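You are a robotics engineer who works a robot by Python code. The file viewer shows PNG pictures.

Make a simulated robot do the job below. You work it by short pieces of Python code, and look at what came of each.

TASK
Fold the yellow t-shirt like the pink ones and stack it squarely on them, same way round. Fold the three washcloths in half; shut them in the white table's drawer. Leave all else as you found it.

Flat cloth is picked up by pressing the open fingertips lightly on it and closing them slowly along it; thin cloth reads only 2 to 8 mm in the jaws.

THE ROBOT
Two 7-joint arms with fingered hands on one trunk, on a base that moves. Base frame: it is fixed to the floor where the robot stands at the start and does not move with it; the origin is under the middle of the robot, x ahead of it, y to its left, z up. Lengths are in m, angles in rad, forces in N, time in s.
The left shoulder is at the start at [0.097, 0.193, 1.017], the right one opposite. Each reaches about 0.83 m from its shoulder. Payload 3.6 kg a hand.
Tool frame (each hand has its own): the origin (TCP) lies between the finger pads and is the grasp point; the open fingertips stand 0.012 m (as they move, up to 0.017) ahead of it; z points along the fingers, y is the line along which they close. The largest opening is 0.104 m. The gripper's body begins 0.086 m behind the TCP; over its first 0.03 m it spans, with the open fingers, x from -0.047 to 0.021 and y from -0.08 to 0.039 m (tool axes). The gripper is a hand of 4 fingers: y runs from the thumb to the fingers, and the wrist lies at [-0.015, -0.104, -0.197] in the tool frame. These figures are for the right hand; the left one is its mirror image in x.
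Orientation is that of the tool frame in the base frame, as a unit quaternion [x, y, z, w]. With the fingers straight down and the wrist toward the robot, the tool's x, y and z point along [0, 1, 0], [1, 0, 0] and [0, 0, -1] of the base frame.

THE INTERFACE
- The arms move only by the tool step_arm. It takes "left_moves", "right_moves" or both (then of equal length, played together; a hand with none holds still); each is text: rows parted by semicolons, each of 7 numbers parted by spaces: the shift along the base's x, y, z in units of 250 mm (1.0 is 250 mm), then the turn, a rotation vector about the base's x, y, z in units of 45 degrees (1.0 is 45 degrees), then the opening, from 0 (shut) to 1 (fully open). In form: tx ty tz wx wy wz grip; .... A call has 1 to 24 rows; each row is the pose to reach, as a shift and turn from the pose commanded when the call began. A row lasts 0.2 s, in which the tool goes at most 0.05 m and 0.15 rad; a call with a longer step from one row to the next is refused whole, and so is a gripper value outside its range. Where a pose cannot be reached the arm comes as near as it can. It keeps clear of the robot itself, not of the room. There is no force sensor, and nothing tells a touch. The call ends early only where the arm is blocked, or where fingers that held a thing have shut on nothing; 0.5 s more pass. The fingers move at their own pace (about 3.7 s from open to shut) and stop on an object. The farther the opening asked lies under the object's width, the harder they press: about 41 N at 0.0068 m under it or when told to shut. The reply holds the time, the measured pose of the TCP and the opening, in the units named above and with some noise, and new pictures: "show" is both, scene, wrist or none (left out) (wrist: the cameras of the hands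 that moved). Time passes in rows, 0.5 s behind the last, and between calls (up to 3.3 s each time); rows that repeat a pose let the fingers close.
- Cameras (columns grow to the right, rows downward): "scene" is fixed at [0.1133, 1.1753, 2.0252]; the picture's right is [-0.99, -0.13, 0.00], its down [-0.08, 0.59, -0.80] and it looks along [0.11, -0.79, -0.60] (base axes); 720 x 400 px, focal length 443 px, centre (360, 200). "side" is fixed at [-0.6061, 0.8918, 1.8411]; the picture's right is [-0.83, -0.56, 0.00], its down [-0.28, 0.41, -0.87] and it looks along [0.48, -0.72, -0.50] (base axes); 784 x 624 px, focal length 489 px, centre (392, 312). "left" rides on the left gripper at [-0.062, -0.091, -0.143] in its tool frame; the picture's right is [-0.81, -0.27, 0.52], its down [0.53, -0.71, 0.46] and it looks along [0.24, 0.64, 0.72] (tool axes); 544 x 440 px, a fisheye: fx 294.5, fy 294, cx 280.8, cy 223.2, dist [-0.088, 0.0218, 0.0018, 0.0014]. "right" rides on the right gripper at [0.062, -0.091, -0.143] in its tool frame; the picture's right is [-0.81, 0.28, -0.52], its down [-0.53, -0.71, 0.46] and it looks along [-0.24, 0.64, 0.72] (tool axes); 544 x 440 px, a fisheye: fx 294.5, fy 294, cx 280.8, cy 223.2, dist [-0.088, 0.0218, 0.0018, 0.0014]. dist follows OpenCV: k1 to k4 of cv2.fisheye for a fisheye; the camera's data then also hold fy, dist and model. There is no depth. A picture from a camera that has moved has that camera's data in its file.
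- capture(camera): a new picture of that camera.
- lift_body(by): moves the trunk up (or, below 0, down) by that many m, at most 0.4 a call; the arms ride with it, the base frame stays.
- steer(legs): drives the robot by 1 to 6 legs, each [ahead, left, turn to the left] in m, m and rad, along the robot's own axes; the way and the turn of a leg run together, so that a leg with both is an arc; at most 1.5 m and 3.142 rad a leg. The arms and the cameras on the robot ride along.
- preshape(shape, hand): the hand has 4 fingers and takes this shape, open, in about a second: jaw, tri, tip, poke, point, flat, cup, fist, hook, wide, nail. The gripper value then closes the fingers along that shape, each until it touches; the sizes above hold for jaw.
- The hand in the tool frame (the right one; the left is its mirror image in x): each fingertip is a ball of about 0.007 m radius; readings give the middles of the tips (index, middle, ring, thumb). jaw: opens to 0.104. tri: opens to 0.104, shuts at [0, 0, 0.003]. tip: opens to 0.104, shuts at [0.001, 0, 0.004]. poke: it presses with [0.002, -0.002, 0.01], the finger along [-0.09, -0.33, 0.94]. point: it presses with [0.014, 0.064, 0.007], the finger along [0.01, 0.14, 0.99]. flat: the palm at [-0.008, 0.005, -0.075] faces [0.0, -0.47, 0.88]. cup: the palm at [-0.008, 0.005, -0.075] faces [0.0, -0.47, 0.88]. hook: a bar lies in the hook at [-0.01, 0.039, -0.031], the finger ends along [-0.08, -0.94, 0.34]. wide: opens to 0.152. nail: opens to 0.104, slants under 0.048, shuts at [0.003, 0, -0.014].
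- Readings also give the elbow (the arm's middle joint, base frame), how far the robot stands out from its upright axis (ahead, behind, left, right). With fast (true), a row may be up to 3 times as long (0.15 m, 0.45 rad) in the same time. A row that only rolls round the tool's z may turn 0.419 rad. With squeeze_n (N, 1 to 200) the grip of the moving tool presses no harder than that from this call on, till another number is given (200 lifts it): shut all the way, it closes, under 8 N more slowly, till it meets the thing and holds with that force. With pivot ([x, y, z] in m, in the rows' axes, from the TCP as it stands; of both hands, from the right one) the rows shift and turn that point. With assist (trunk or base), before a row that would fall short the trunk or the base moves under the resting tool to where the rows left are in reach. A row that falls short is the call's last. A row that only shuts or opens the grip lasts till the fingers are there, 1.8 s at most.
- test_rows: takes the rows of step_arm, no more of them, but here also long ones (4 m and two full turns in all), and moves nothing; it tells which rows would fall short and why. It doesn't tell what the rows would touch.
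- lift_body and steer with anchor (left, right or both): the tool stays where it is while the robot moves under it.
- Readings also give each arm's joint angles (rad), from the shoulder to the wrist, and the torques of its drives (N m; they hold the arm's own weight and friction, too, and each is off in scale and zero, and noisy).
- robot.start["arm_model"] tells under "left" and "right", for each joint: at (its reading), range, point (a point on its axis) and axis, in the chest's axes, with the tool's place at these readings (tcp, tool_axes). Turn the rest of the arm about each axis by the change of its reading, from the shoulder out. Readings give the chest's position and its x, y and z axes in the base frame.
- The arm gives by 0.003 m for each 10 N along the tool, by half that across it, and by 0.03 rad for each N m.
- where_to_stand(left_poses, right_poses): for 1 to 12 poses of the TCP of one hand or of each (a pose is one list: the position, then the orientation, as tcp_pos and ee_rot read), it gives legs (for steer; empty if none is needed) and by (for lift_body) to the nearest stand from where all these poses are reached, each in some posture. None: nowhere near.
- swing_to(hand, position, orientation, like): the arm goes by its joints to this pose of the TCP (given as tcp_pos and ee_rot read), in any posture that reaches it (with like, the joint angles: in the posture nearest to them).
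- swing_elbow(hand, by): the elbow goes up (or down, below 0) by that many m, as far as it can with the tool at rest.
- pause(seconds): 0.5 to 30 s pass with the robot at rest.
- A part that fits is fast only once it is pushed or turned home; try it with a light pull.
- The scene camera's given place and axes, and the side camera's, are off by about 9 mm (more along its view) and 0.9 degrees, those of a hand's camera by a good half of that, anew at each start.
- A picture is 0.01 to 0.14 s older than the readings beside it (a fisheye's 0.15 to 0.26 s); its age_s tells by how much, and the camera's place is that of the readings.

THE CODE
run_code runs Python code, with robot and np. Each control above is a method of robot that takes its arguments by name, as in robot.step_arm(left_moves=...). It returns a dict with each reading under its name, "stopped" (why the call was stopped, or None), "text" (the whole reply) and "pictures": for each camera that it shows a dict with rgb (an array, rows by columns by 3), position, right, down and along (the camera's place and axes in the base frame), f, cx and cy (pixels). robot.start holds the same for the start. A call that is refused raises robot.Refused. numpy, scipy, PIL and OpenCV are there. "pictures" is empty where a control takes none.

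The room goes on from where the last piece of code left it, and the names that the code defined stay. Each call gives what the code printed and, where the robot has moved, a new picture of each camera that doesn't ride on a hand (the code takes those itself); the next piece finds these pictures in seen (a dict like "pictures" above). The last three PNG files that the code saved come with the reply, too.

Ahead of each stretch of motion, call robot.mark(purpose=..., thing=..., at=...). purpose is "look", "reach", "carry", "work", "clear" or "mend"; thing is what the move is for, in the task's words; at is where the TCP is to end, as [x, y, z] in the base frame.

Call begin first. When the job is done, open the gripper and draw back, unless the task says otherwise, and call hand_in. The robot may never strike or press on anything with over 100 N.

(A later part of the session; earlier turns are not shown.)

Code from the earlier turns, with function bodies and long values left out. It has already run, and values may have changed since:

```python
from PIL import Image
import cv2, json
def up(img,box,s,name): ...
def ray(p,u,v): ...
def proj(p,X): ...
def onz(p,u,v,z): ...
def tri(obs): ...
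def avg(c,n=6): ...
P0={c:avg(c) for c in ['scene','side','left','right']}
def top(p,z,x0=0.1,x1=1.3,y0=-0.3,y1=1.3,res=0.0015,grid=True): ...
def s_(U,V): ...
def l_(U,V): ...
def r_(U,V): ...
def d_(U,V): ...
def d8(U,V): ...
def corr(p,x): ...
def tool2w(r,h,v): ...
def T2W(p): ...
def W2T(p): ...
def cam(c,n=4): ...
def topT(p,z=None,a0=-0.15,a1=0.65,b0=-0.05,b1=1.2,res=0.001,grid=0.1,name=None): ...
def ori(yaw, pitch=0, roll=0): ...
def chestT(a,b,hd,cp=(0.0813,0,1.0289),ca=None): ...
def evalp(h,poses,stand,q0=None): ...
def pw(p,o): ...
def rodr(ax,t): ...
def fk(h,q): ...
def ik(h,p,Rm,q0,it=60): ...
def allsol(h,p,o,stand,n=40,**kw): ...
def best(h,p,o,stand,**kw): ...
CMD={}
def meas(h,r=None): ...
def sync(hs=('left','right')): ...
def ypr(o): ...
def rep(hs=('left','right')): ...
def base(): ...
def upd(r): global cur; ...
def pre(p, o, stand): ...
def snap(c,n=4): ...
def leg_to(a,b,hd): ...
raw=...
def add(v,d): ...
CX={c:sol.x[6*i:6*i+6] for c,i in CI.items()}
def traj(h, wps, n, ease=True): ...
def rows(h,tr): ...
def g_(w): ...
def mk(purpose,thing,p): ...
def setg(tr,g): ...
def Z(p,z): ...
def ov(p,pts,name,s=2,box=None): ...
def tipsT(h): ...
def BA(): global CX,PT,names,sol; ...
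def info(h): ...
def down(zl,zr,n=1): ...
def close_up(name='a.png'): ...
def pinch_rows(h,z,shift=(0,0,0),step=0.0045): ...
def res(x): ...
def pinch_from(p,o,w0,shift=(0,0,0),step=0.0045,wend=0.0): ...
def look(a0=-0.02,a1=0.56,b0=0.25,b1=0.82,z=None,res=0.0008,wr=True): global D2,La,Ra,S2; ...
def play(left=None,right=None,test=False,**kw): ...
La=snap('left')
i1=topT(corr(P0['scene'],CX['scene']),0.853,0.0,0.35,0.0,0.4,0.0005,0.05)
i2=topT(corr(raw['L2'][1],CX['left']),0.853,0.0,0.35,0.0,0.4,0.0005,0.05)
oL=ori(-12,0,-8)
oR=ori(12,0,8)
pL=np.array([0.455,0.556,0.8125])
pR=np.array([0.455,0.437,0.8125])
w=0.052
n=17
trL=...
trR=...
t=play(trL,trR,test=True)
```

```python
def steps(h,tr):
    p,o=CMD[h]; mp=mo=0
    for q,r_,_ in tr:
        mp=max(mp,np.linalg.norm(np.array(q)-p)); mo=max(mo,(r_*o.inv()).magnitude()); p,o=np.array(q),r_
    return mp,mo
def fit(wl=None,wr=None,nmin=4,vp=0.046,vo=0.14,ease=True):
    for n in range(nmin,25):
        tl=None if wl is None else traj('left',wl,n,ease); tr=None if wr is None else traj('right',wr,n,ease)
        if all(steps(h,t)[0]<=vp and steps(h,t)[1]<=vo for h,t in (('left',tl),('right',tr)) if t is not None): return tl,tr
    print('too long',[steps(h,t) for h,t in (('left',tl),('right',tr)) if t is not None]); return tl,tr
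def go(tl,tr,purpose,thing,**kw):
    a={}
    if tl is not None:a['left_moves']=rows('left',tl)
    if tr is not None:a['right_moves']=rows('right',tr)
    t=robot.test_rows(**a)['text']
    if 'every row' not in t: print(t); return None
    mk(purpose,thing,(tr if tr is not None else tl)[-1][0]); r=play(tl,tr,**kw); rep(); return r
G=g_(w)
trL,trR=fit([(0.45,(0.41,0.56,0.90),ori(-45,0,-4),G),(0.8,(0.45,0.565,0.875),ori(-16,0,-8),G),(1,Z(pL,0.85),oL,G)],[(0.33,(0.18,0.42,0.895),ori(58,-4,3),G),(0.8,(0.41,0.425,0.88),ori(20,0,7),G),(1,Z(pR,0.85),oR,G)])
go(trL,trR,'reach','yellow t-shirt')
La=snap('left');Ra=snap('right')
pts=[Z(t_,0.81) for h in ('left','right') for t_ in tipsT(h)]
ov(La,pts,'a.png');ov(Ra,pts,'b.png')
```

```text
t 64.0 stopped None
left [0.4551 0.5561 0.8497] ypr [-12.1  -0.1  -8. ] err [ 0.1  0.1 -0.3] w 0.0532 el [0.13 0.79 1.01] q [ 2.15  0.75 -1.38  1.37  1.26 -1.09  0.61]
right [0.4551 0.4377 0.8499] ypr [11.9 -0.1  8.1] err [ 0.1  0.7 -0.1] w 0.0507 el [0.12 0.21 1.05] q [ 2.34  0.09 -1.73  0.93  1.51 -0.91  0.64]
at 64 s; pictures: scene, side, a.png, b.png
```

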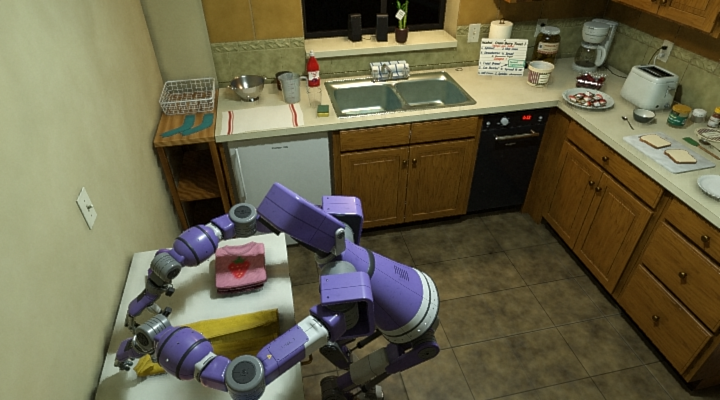

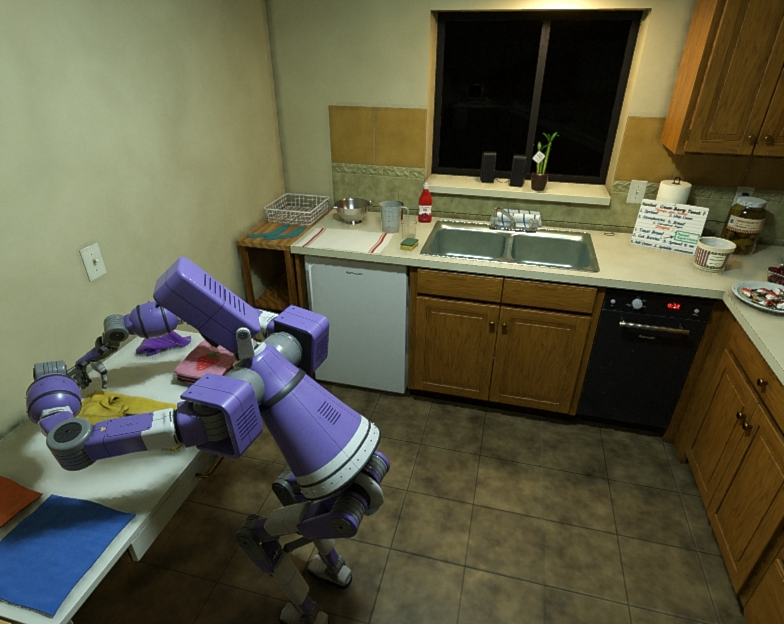

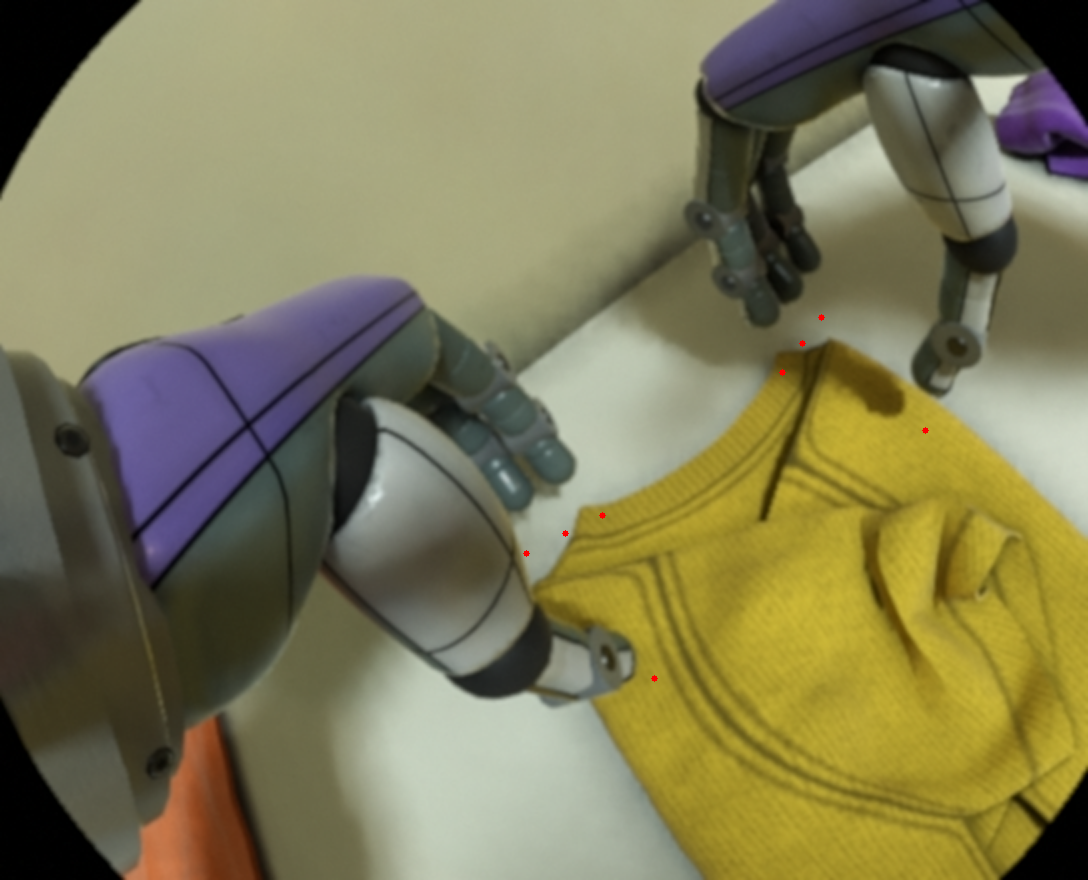

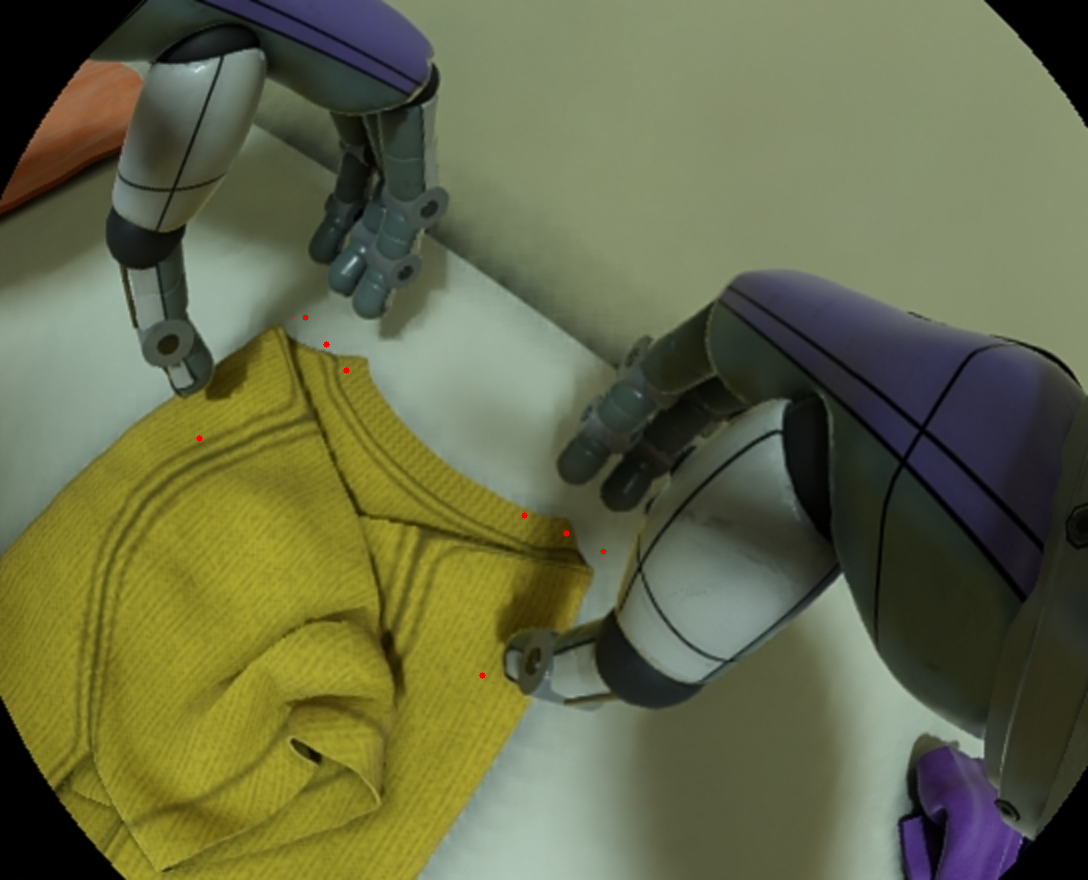

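```python
def t2(l,r_): 
    X,e=tri([(La,l[0]/2,l[1]/2),(Ra,r_[0]/2,r_[1]/2)]); return W2T(X).round(4),e
print('sleeve tip',t2((1020,535),(381,805)))
print('hole',t2((985,595),(295,740)))
print('colR',t2((779,352),(568,518)),'colL',t2((582,508),(367,357)))
print('shR',t2((829,340),(593,571)),'shL',t2((535,588),(279,326)))
print('cross',t2((765,519),(360,515)))
print('ridge end',t2((868,520),(388,640)))
# dense height by plane sweep
def sweep(A,B,a0,a1,b0,b1,zs,res=0.001,win=11):
    best=None
    for z_ in zs:
        i1=cv2.cvtColor(topT(A,z_,a0,a1,b0,b1,res,0),cv2.COLOR_RGB2GRAY).astype(np.float32); i2=cv2.cvtColor(topT(B,z_,a0,a1,b0,b1,res,0),cv2.COLOR_RGB2GRAY).astype(np.float32)
        i1=cv2.GaussianBlur(i1,(0,0),0.8);i2=cv2.GaussianBlur(i2,(0,0),1.2)
        f=lambda x:cv2.GaussianBlur(x,(0,0),win/2.5)
        m1,m2=f(i1),f(i2); c=(f(i1*i2)-m1*m2)/np.sqrt((f(i1*i1)-m1**2+1)*(f(i2*i2)-m2**2+1))
        if best is None: best=c;zz=np.full_like(c,z_)
        else: k=c>best; best[k]=c[k]; zz[k]=z_
    return zz,best
zz,cc=sweep(La,Ra,0.28,0.52,0.39,0.61,np.arange(0.8,0.86,0.001))
hm=cv2.applyColorMap(np.clip((zz-0.8)/0.05*255,0,255).astype(np.uint8),cv2.COLORMAP_JET)[...,::-1].copy(); hm[cc<0.55]=0
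hm=cv2.resize(hm,None,fx=2.5,fy=2.5,interpolation=cv2.INTER_NEAREST)
i1=topT(La,0.825,0.28,0.52,0.39,0.61,0.0004,0.05);i2=topT(Ra,0.825,0.28,0.52,0.39,0.61,0.0004,0.05)
H=min(hm.shape[0],i1.shape[0]);Image.fromarray(np.hstack([i1[:H],i2[:H],hm[:H]])).save('a.png')
```

```text
sleeve tip (array([0.3661, 0.4339, 0.8045]), [0.0016, 0.0016])
hole (array([0.3646, 0.4669, 0.8196]), [0.0006, 0.0006])
colR (array([0.5076, 0.435 , 0.7921]), [0.0008, 0.0008]) colL (array([0.5082, 0.5487, 0.7947]), [0.0012, 0.0012])
shR (array([0.4937, 0.4139, 0.7923]), [0.0003, 0.0003]) shL (array([0.4808, 0.5806, 0.8103]), [0.0013, 0.0013])
cross (array([0.445 , 0.4988, 0.8045]), [0.0001, 0.0001])
ridge end (array([0.4217, 0.4642, 0.7829]), [0.0013, 0.0013])
at 64 s; pictures: a.png
```

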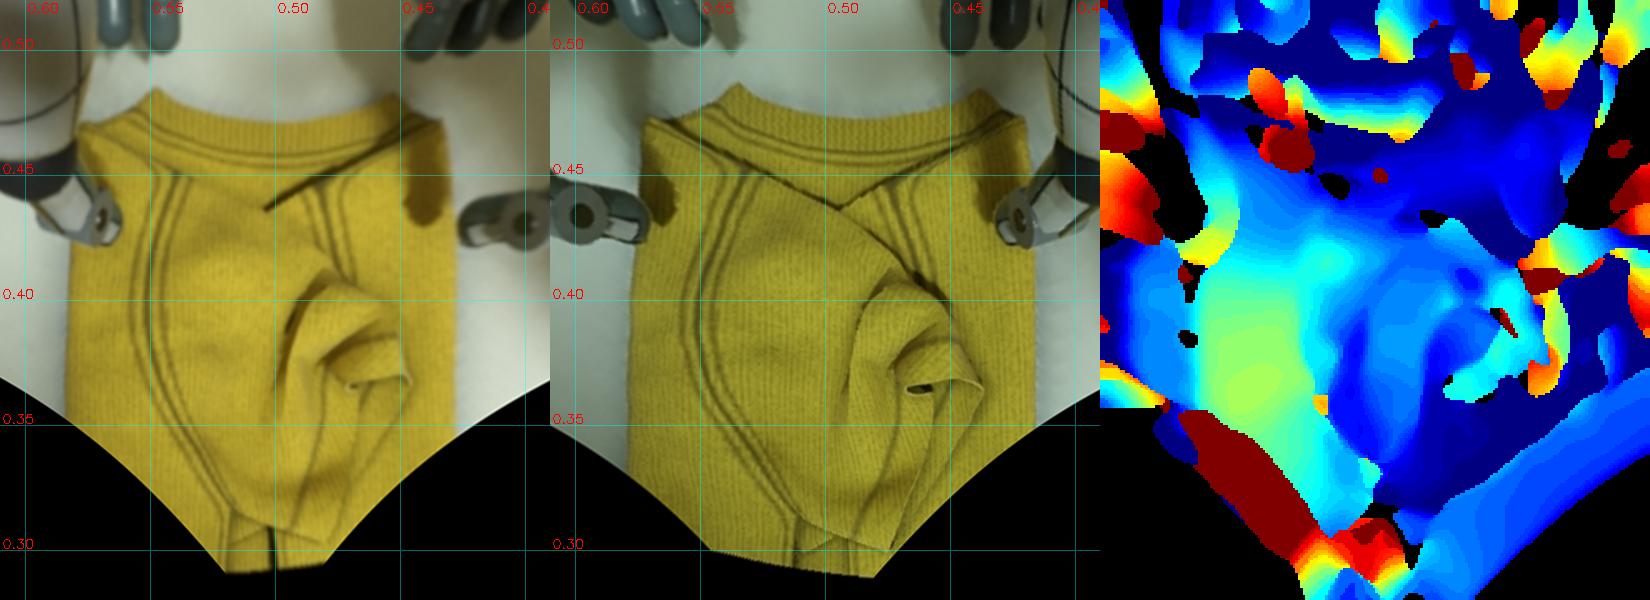

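```python
n=23
trR=traj('right',[(0.2,(0.375,0.462,0.868),ori(23,-10,8),G),(0.36,(0.350,0.466,0.837),ori(25,-12,6),G),(0.66,(0.345,0.415,0.837),ori(25,-12,6),G),(0.82,(0.385,0.415,0.868),ori(18,-6,8),G),(1,Z(pR,0.85),oR,G)],n,ease=False)
trL=traj('left',[(0.28,(0.36,0.565,0.875),ori(-23,-10,-8),G),(0.5,(0.333,0.546,0.838),ori(-25,-12,-8),G),(0.62,(0.333,0.543,0.831),ori(-25,-12,-8),G),(0.8,(0.37,0.552,0.868),ori(-18,-6,-8),G),(1,Z(pL,0.85),oL,G)],n,ease=False)
print(steps('left',trL),steps('right',trR))
go(trL,trR,'work','yellow t-shirt')
La=snap('left');Ra=snap('right')
pts=[Z(t_,0.81) for h in ('left','right') for t_ in tipsT(h)]
ov(La,pts,'a.png');ov(Ra,pts,'b.png')
zz,cc=sweep(La,Ra,0.28,0.52,0.39,0.61,np.arange(0.788,0.86,0.001))
hm=cv2.applyColorMap(np.clip((zz-0.79)/0.05*255,0,255).astype(np.uint8),cv2.COLORMAP_JET)[...,::-1].copy(); hm[cc<0.55]=0
hm=cv2.resize(hm,None,fx=2.5,fy=2.5,interpolation=cv2.INTER_NEAREST)
i1=topT(La,0.81,0.28,0.52,0.39,0.61,0.0004,0.05);i2=topT(Ra,0.81,0.28,0.52,0.39,0.61,0.0004,0.05)
H=min(hm.shape[0],i1.shape[0]);Image.fromarray(np.hstack([i1[:H],i2[:H],hm[:H]])).save('c.png')
```

```text
(np.float64(0.02428372506690003), 0.04026106760292067) (np.float64(0.025140699532254483), 0.05636549464408889)
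t 69.0 stopped None
left [0.4553 0.556  0.8504] ypr [-12.1   0.2  -8. ] err [0.3 0.  0.4] w 0.053 el [0.13 0.79 1.  ] q [ 2.15  0.75 -1.37  1.37  1.25 -1.09  0.61]
right [0.4545 0.4375 0.8502] ypr [12.2 -0.1  8.4] err [-0.5  0.5  0.2] w 0.0508 el [0.12 0.21 1.05] q [ 2.35  0.1  -1.74  0.94  1.54 -0.9   0.63]
at 69 s; pictures: scene, side, a.png, b.png, c.png
```

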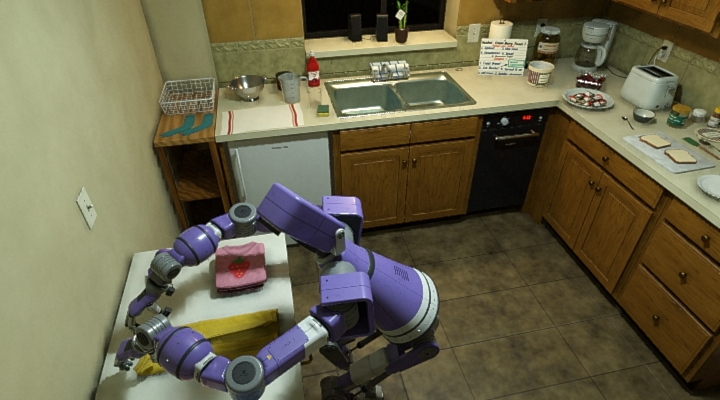

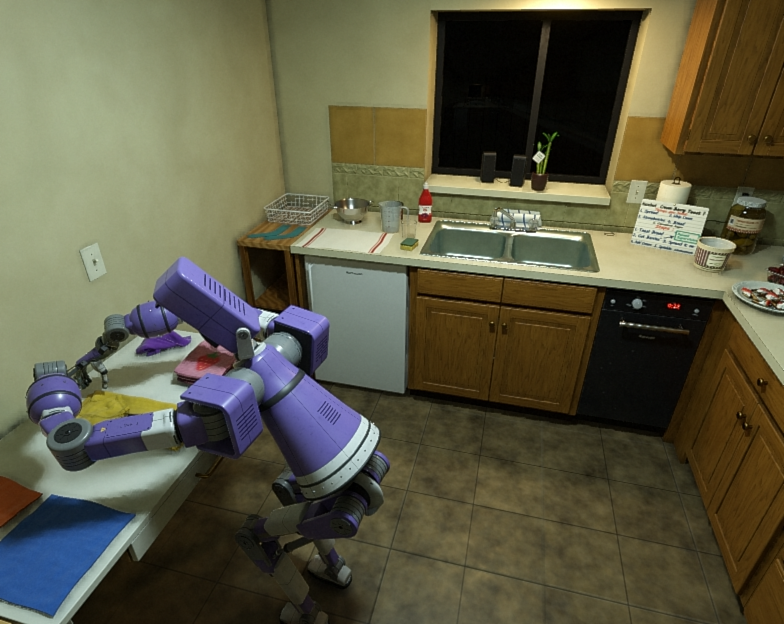

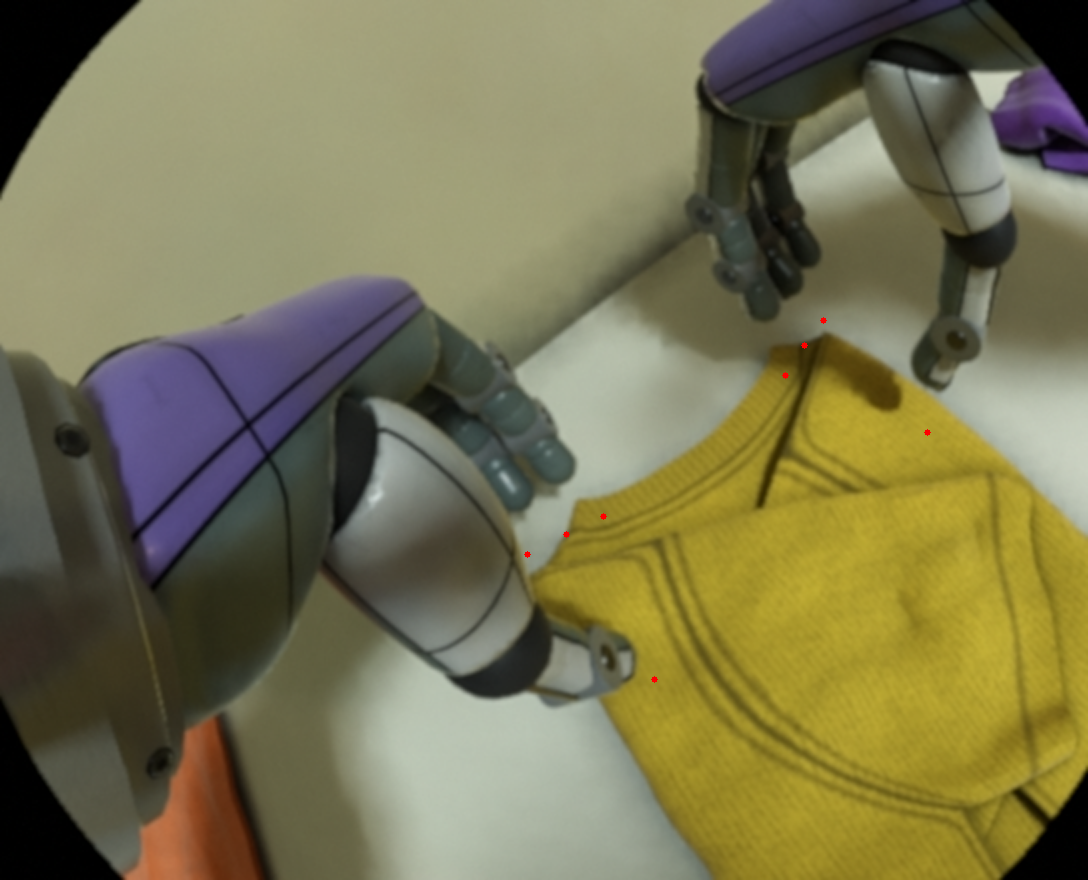

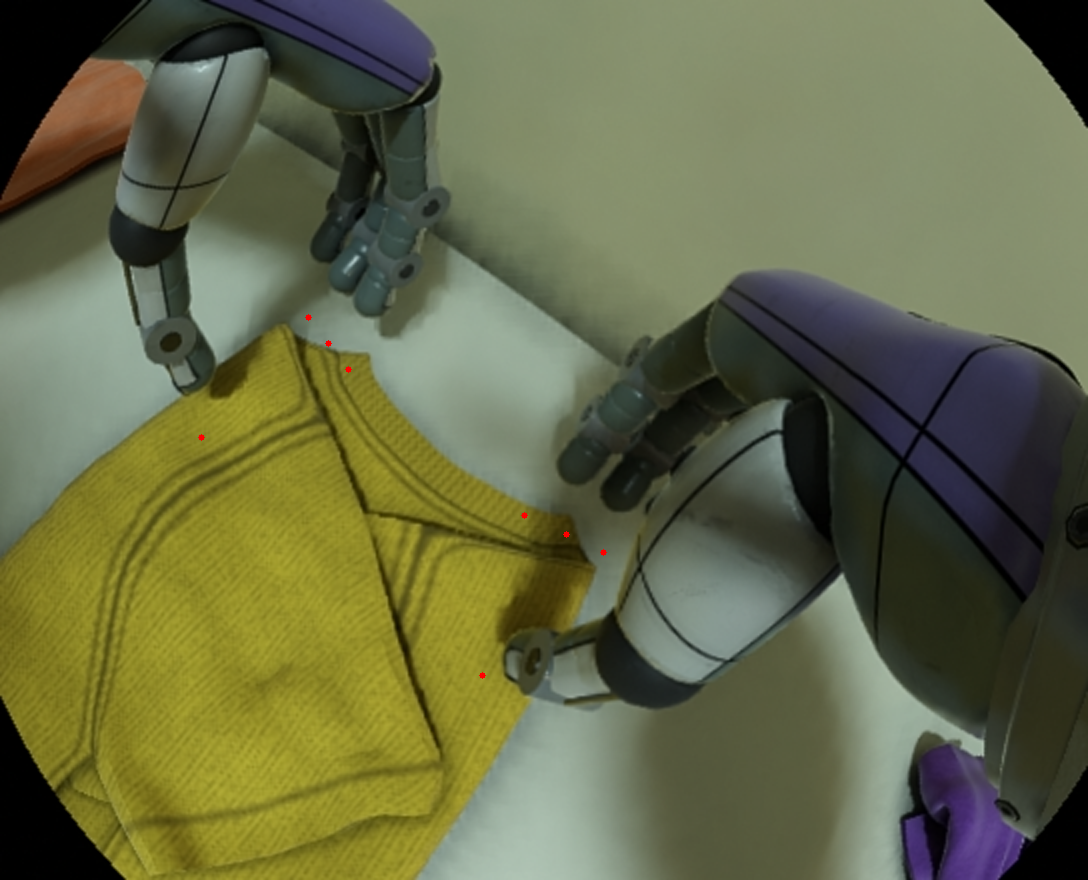

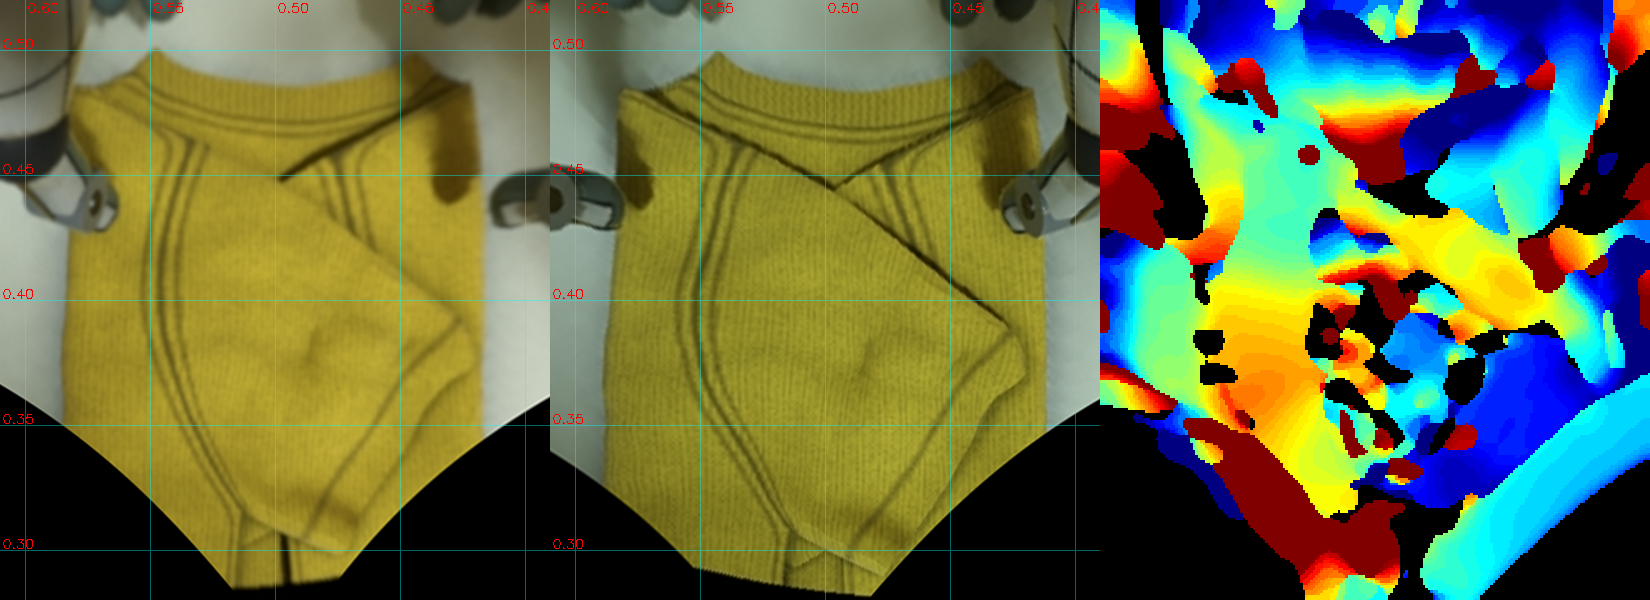

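```python
trL=traj('left',[(1,pL,oL,G)],4)+pinch_from(pL,oL,w,Z(oL.apply([0,-0.024,0]),0))
trR=traj('right',[(1,pR,oR,G)],4)+pinch_from(pR,oR,w,Z(oR.apply([0,-0.024,0]),0))
go(trL,trR,'reach','yellow t-shirt',squeeze_n=10)
for h in ('left','right'): print(info(h))
look()
```

```text
t 72.5 stopped None
left [0.4315 0.5606 0.8135] ypr [-11.9   0.1  -8. ] err [-0.  -0.4  1. ] w 0.0134 el [0.12 0.81 0.99] q [ 2.09  0.83 -1.4   1.52  1.19 -1.03  0.71]
right [0.4313 0.4328 0.8141] ypr [12.2  0.1  8.2] err [-0.2  0.8  1.6] w 0.0133 el [0.12 0.18 1.05] q [ 2.34  0.18 -1.82  1.14  1.44 -0.82  0.8 ]
left z 0.8135 err [-0.  -0.4  1. ] tipz [0.0025, 0.0023, 0.0009, 0.0017] tipy [0.0125, 0.0119, 0.0105, -0.0062] tq [14.82, 1.62, 7.63, 0.06, -0.18, -0.11, -0.08]
right z 0.8141 err [-0.2  0.8  1.6] tipz [0.0026, 0.0025, 0.0011, 0.0006] tipy [0.012, 0.0137, 0.0109, -0.0059] tq [10.25, 2.91, 3.37, -0.86, -0.01, -0.23, 0.05]
at 73 s; pictures: scene, side, a.png, b.png, c.png
```

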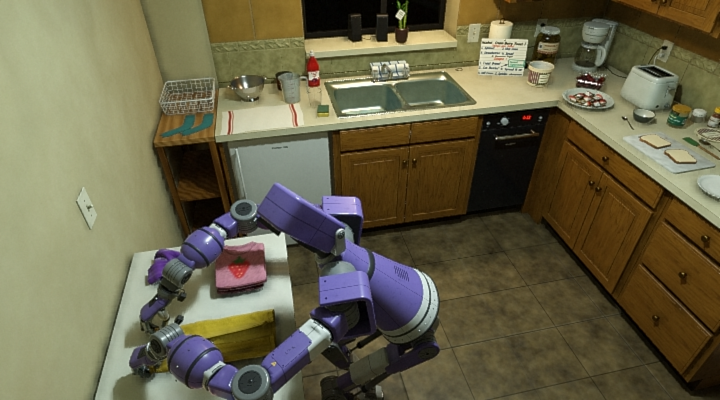

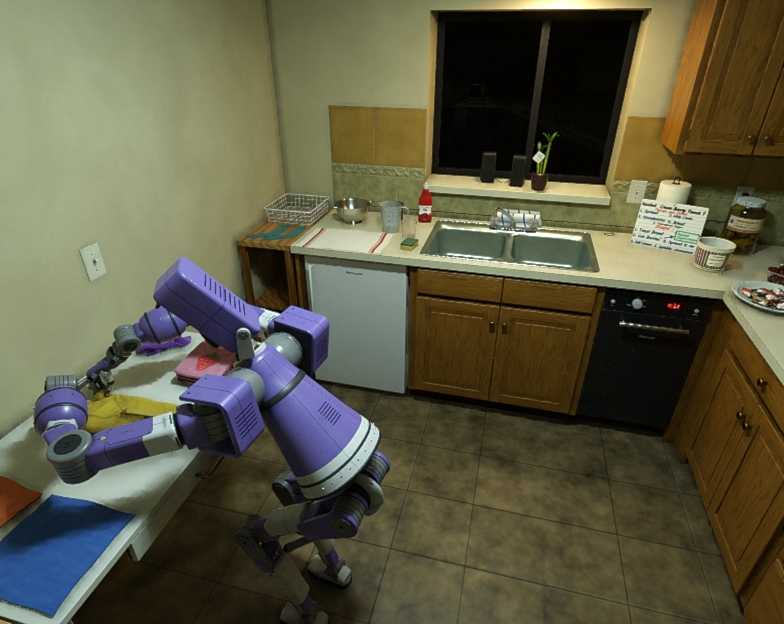

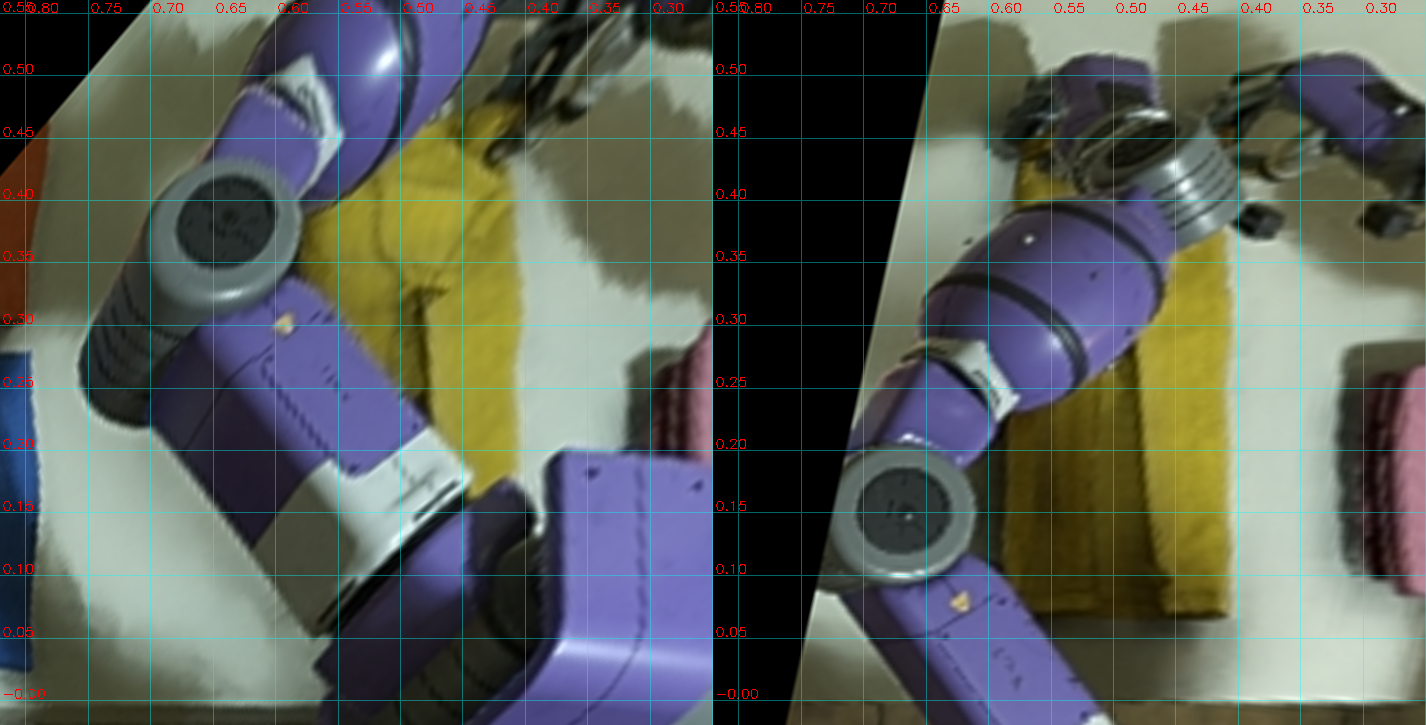

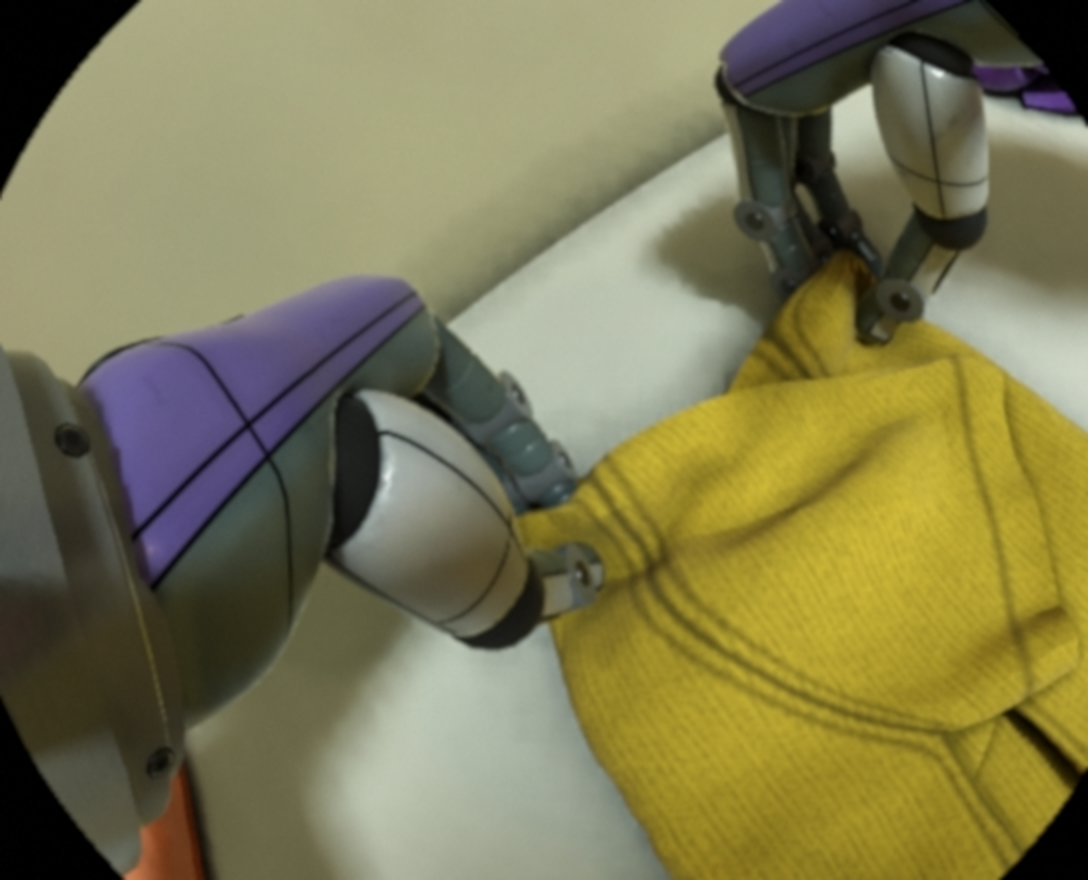

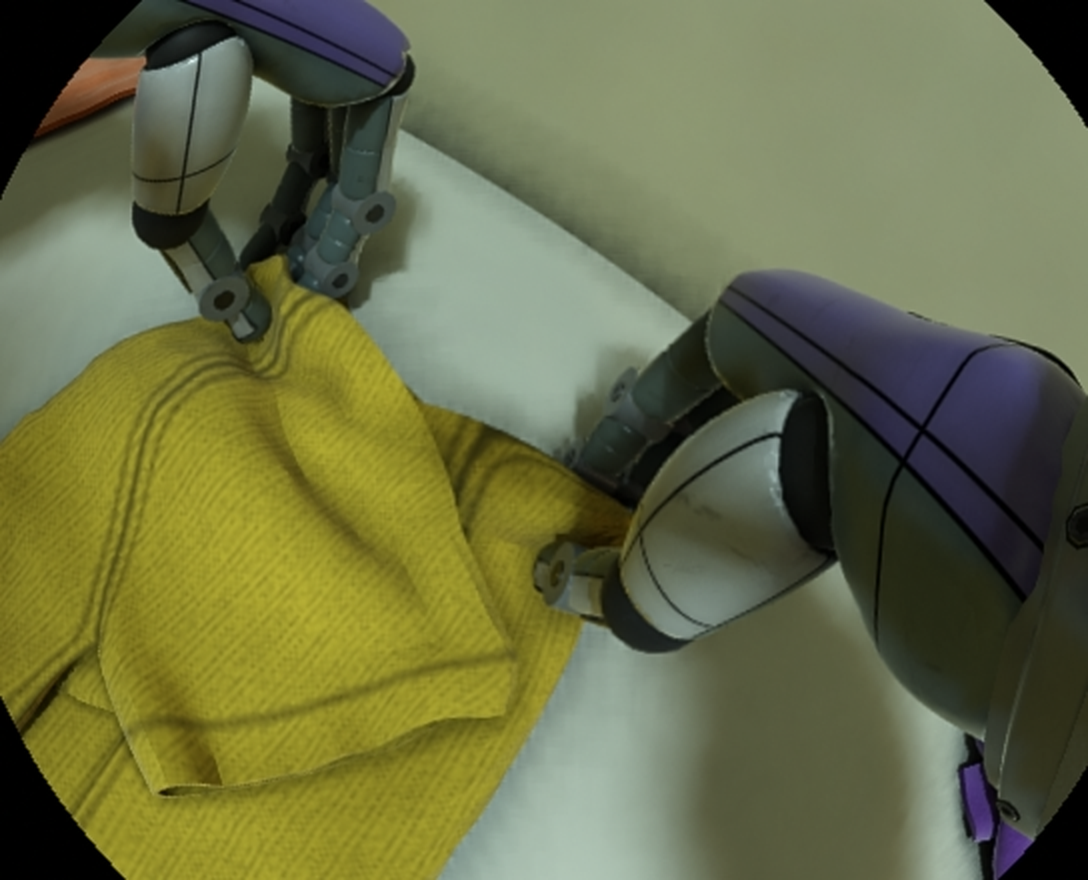

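```python
bL,bR=0.561,0.432
trL,trR=fit([(0.45,(0.416,bL,0.868),ori(-12,4,-8),0),(1,(0.368,bL,0.928),ori(-12,12,-8),0)],[(0.45,(0.416,bR,0.868),ori(12,4,8),0),(1,(0.368,bR,0.928),ori(12,12,8),0)],nmin=8)
go(trL,trR,'work','yellow t-shirt')
look()
```

```text
t 74.9 stopped None
left [0.3679 0.5615 0.9277] ypr [-11.8  12.   -7.8] err [-0.1  0.5 -0.3] w 0.0092 el [0.07 0.86 1.02] q [ 2.21  1.03 -1.3   1.96  1.1  -1.15  0.93]
right [0.3682 0.4327 0.9283] ypr [12.  12.   8.1] err [0.2 0.7 0.3] w 0.0077 el [0.08 0.12 1.12] q [ 2.58  0.4  -1.79  1.68  1.18 -0.9   1.22]
at 76 s; pictures: scene, side, a.png, b.png, c.png
```

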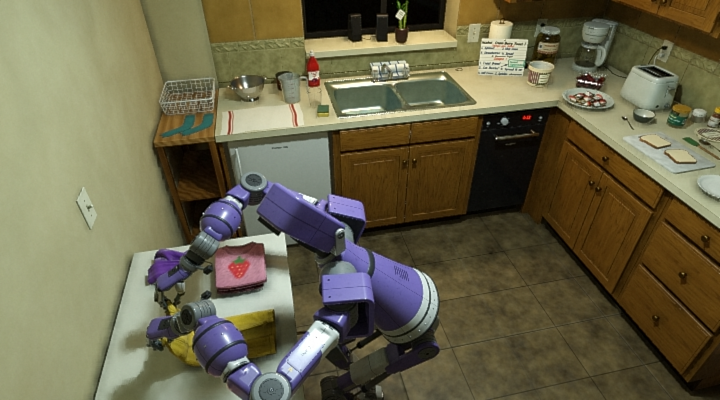

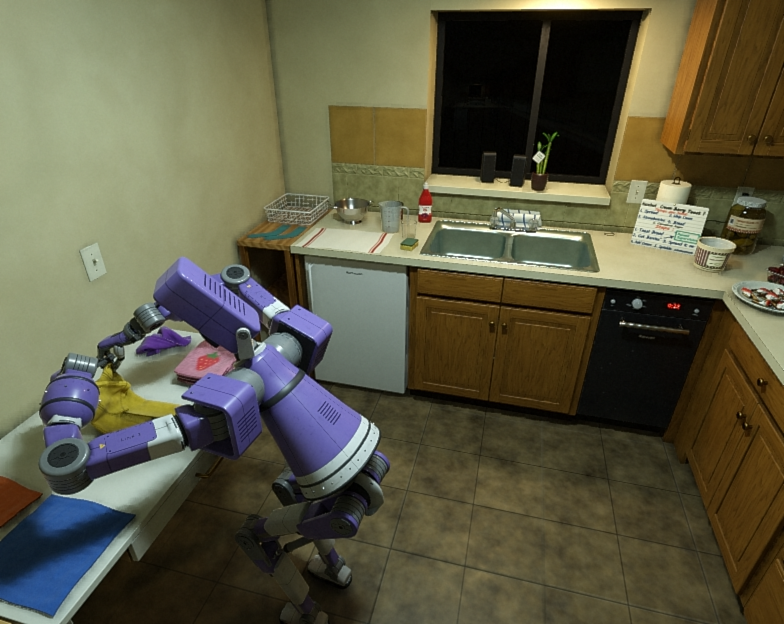

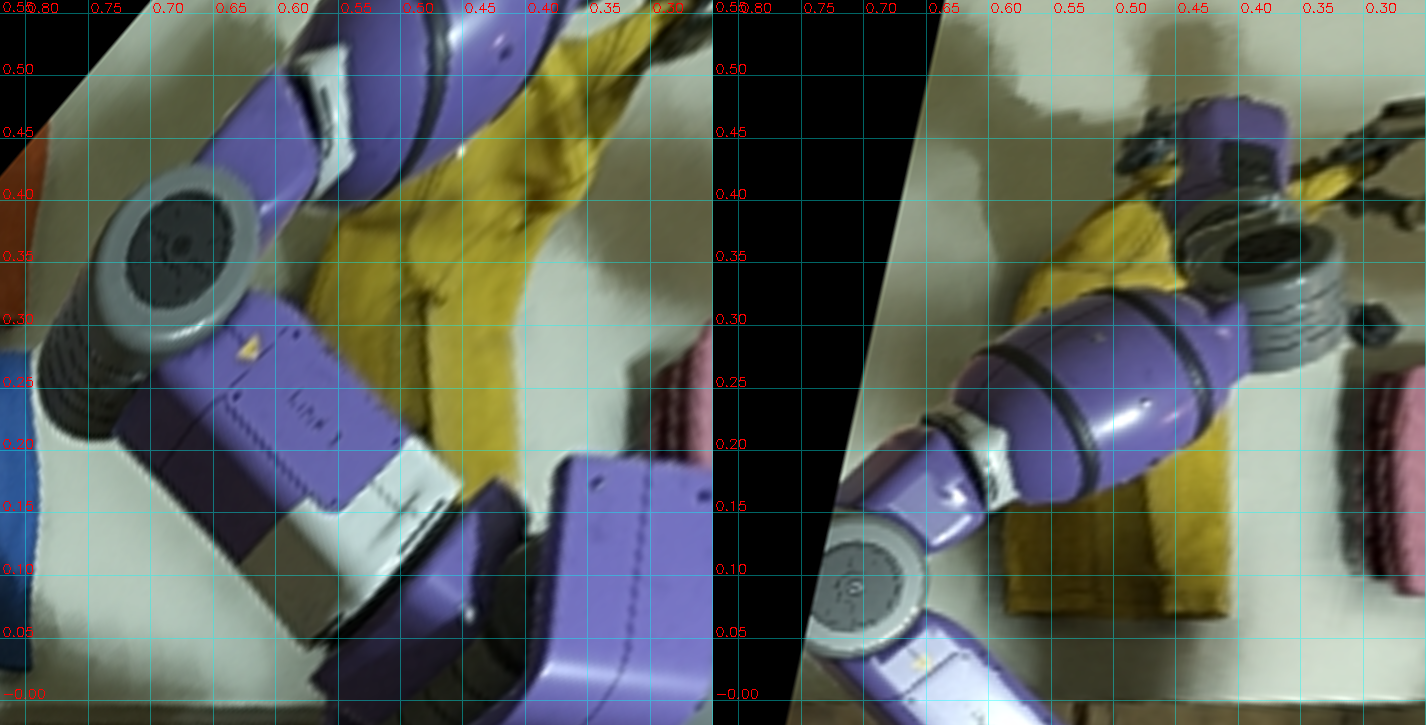

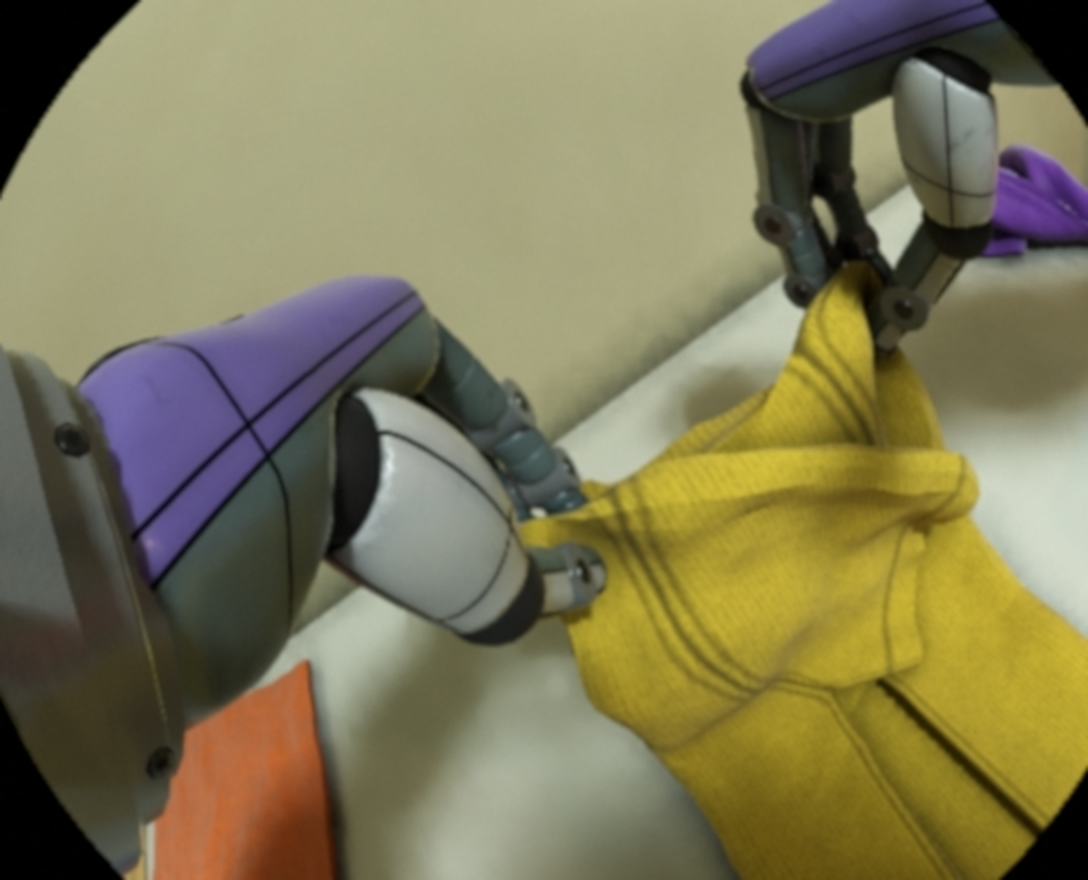

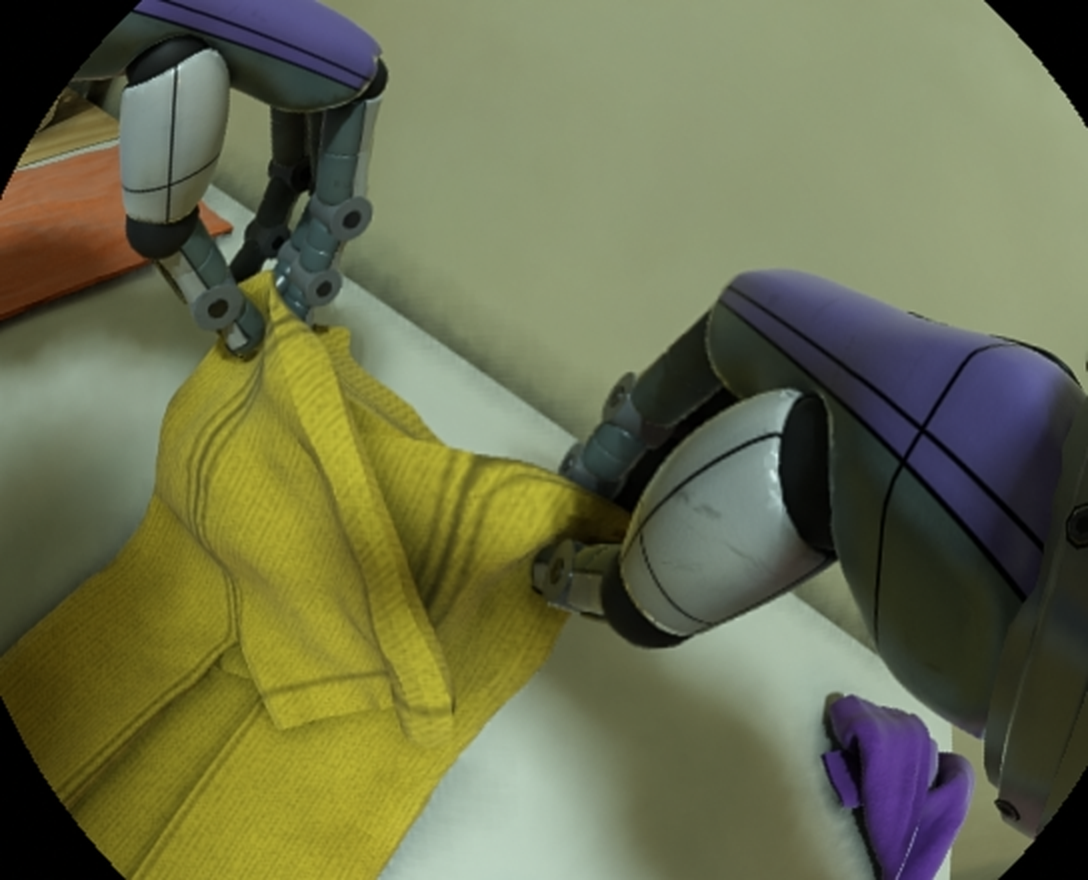

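```python
b0,h0=base()
mk('work','yellow t-shirt',(0.198,bR,0.928))
r=upd(robot.steer(legs=[leg_to(b0[0]-0.168,b0[1],h0)])); sync(); rep(); print(base())
look()
```

```text
t 77.5 stopped None
left [0.1994 0.5607 0.9279] ypr [-11.8  11.9  -7.8] err [0. 0. 0.] w 0.0075 el [-0.09  0.86  1.02] q [ 2.21  1.03 -1.3   1.96  1.1  -1.15  0.93]
right [0.199  0.4321 0.9283] ypr [12.  12.   8.1] err [0. 0. 0.] w 0.0077 el [-0.09  0.12  1.12] q [ 2.58  0.4  -1.79  1.68  1.18 -0.9   1.22]
(array([-0.4267,  0.4491]), np.float64(-7.10329474322655))
at 78 s; pictures: scene, side, a.png, b.png, c.png
```

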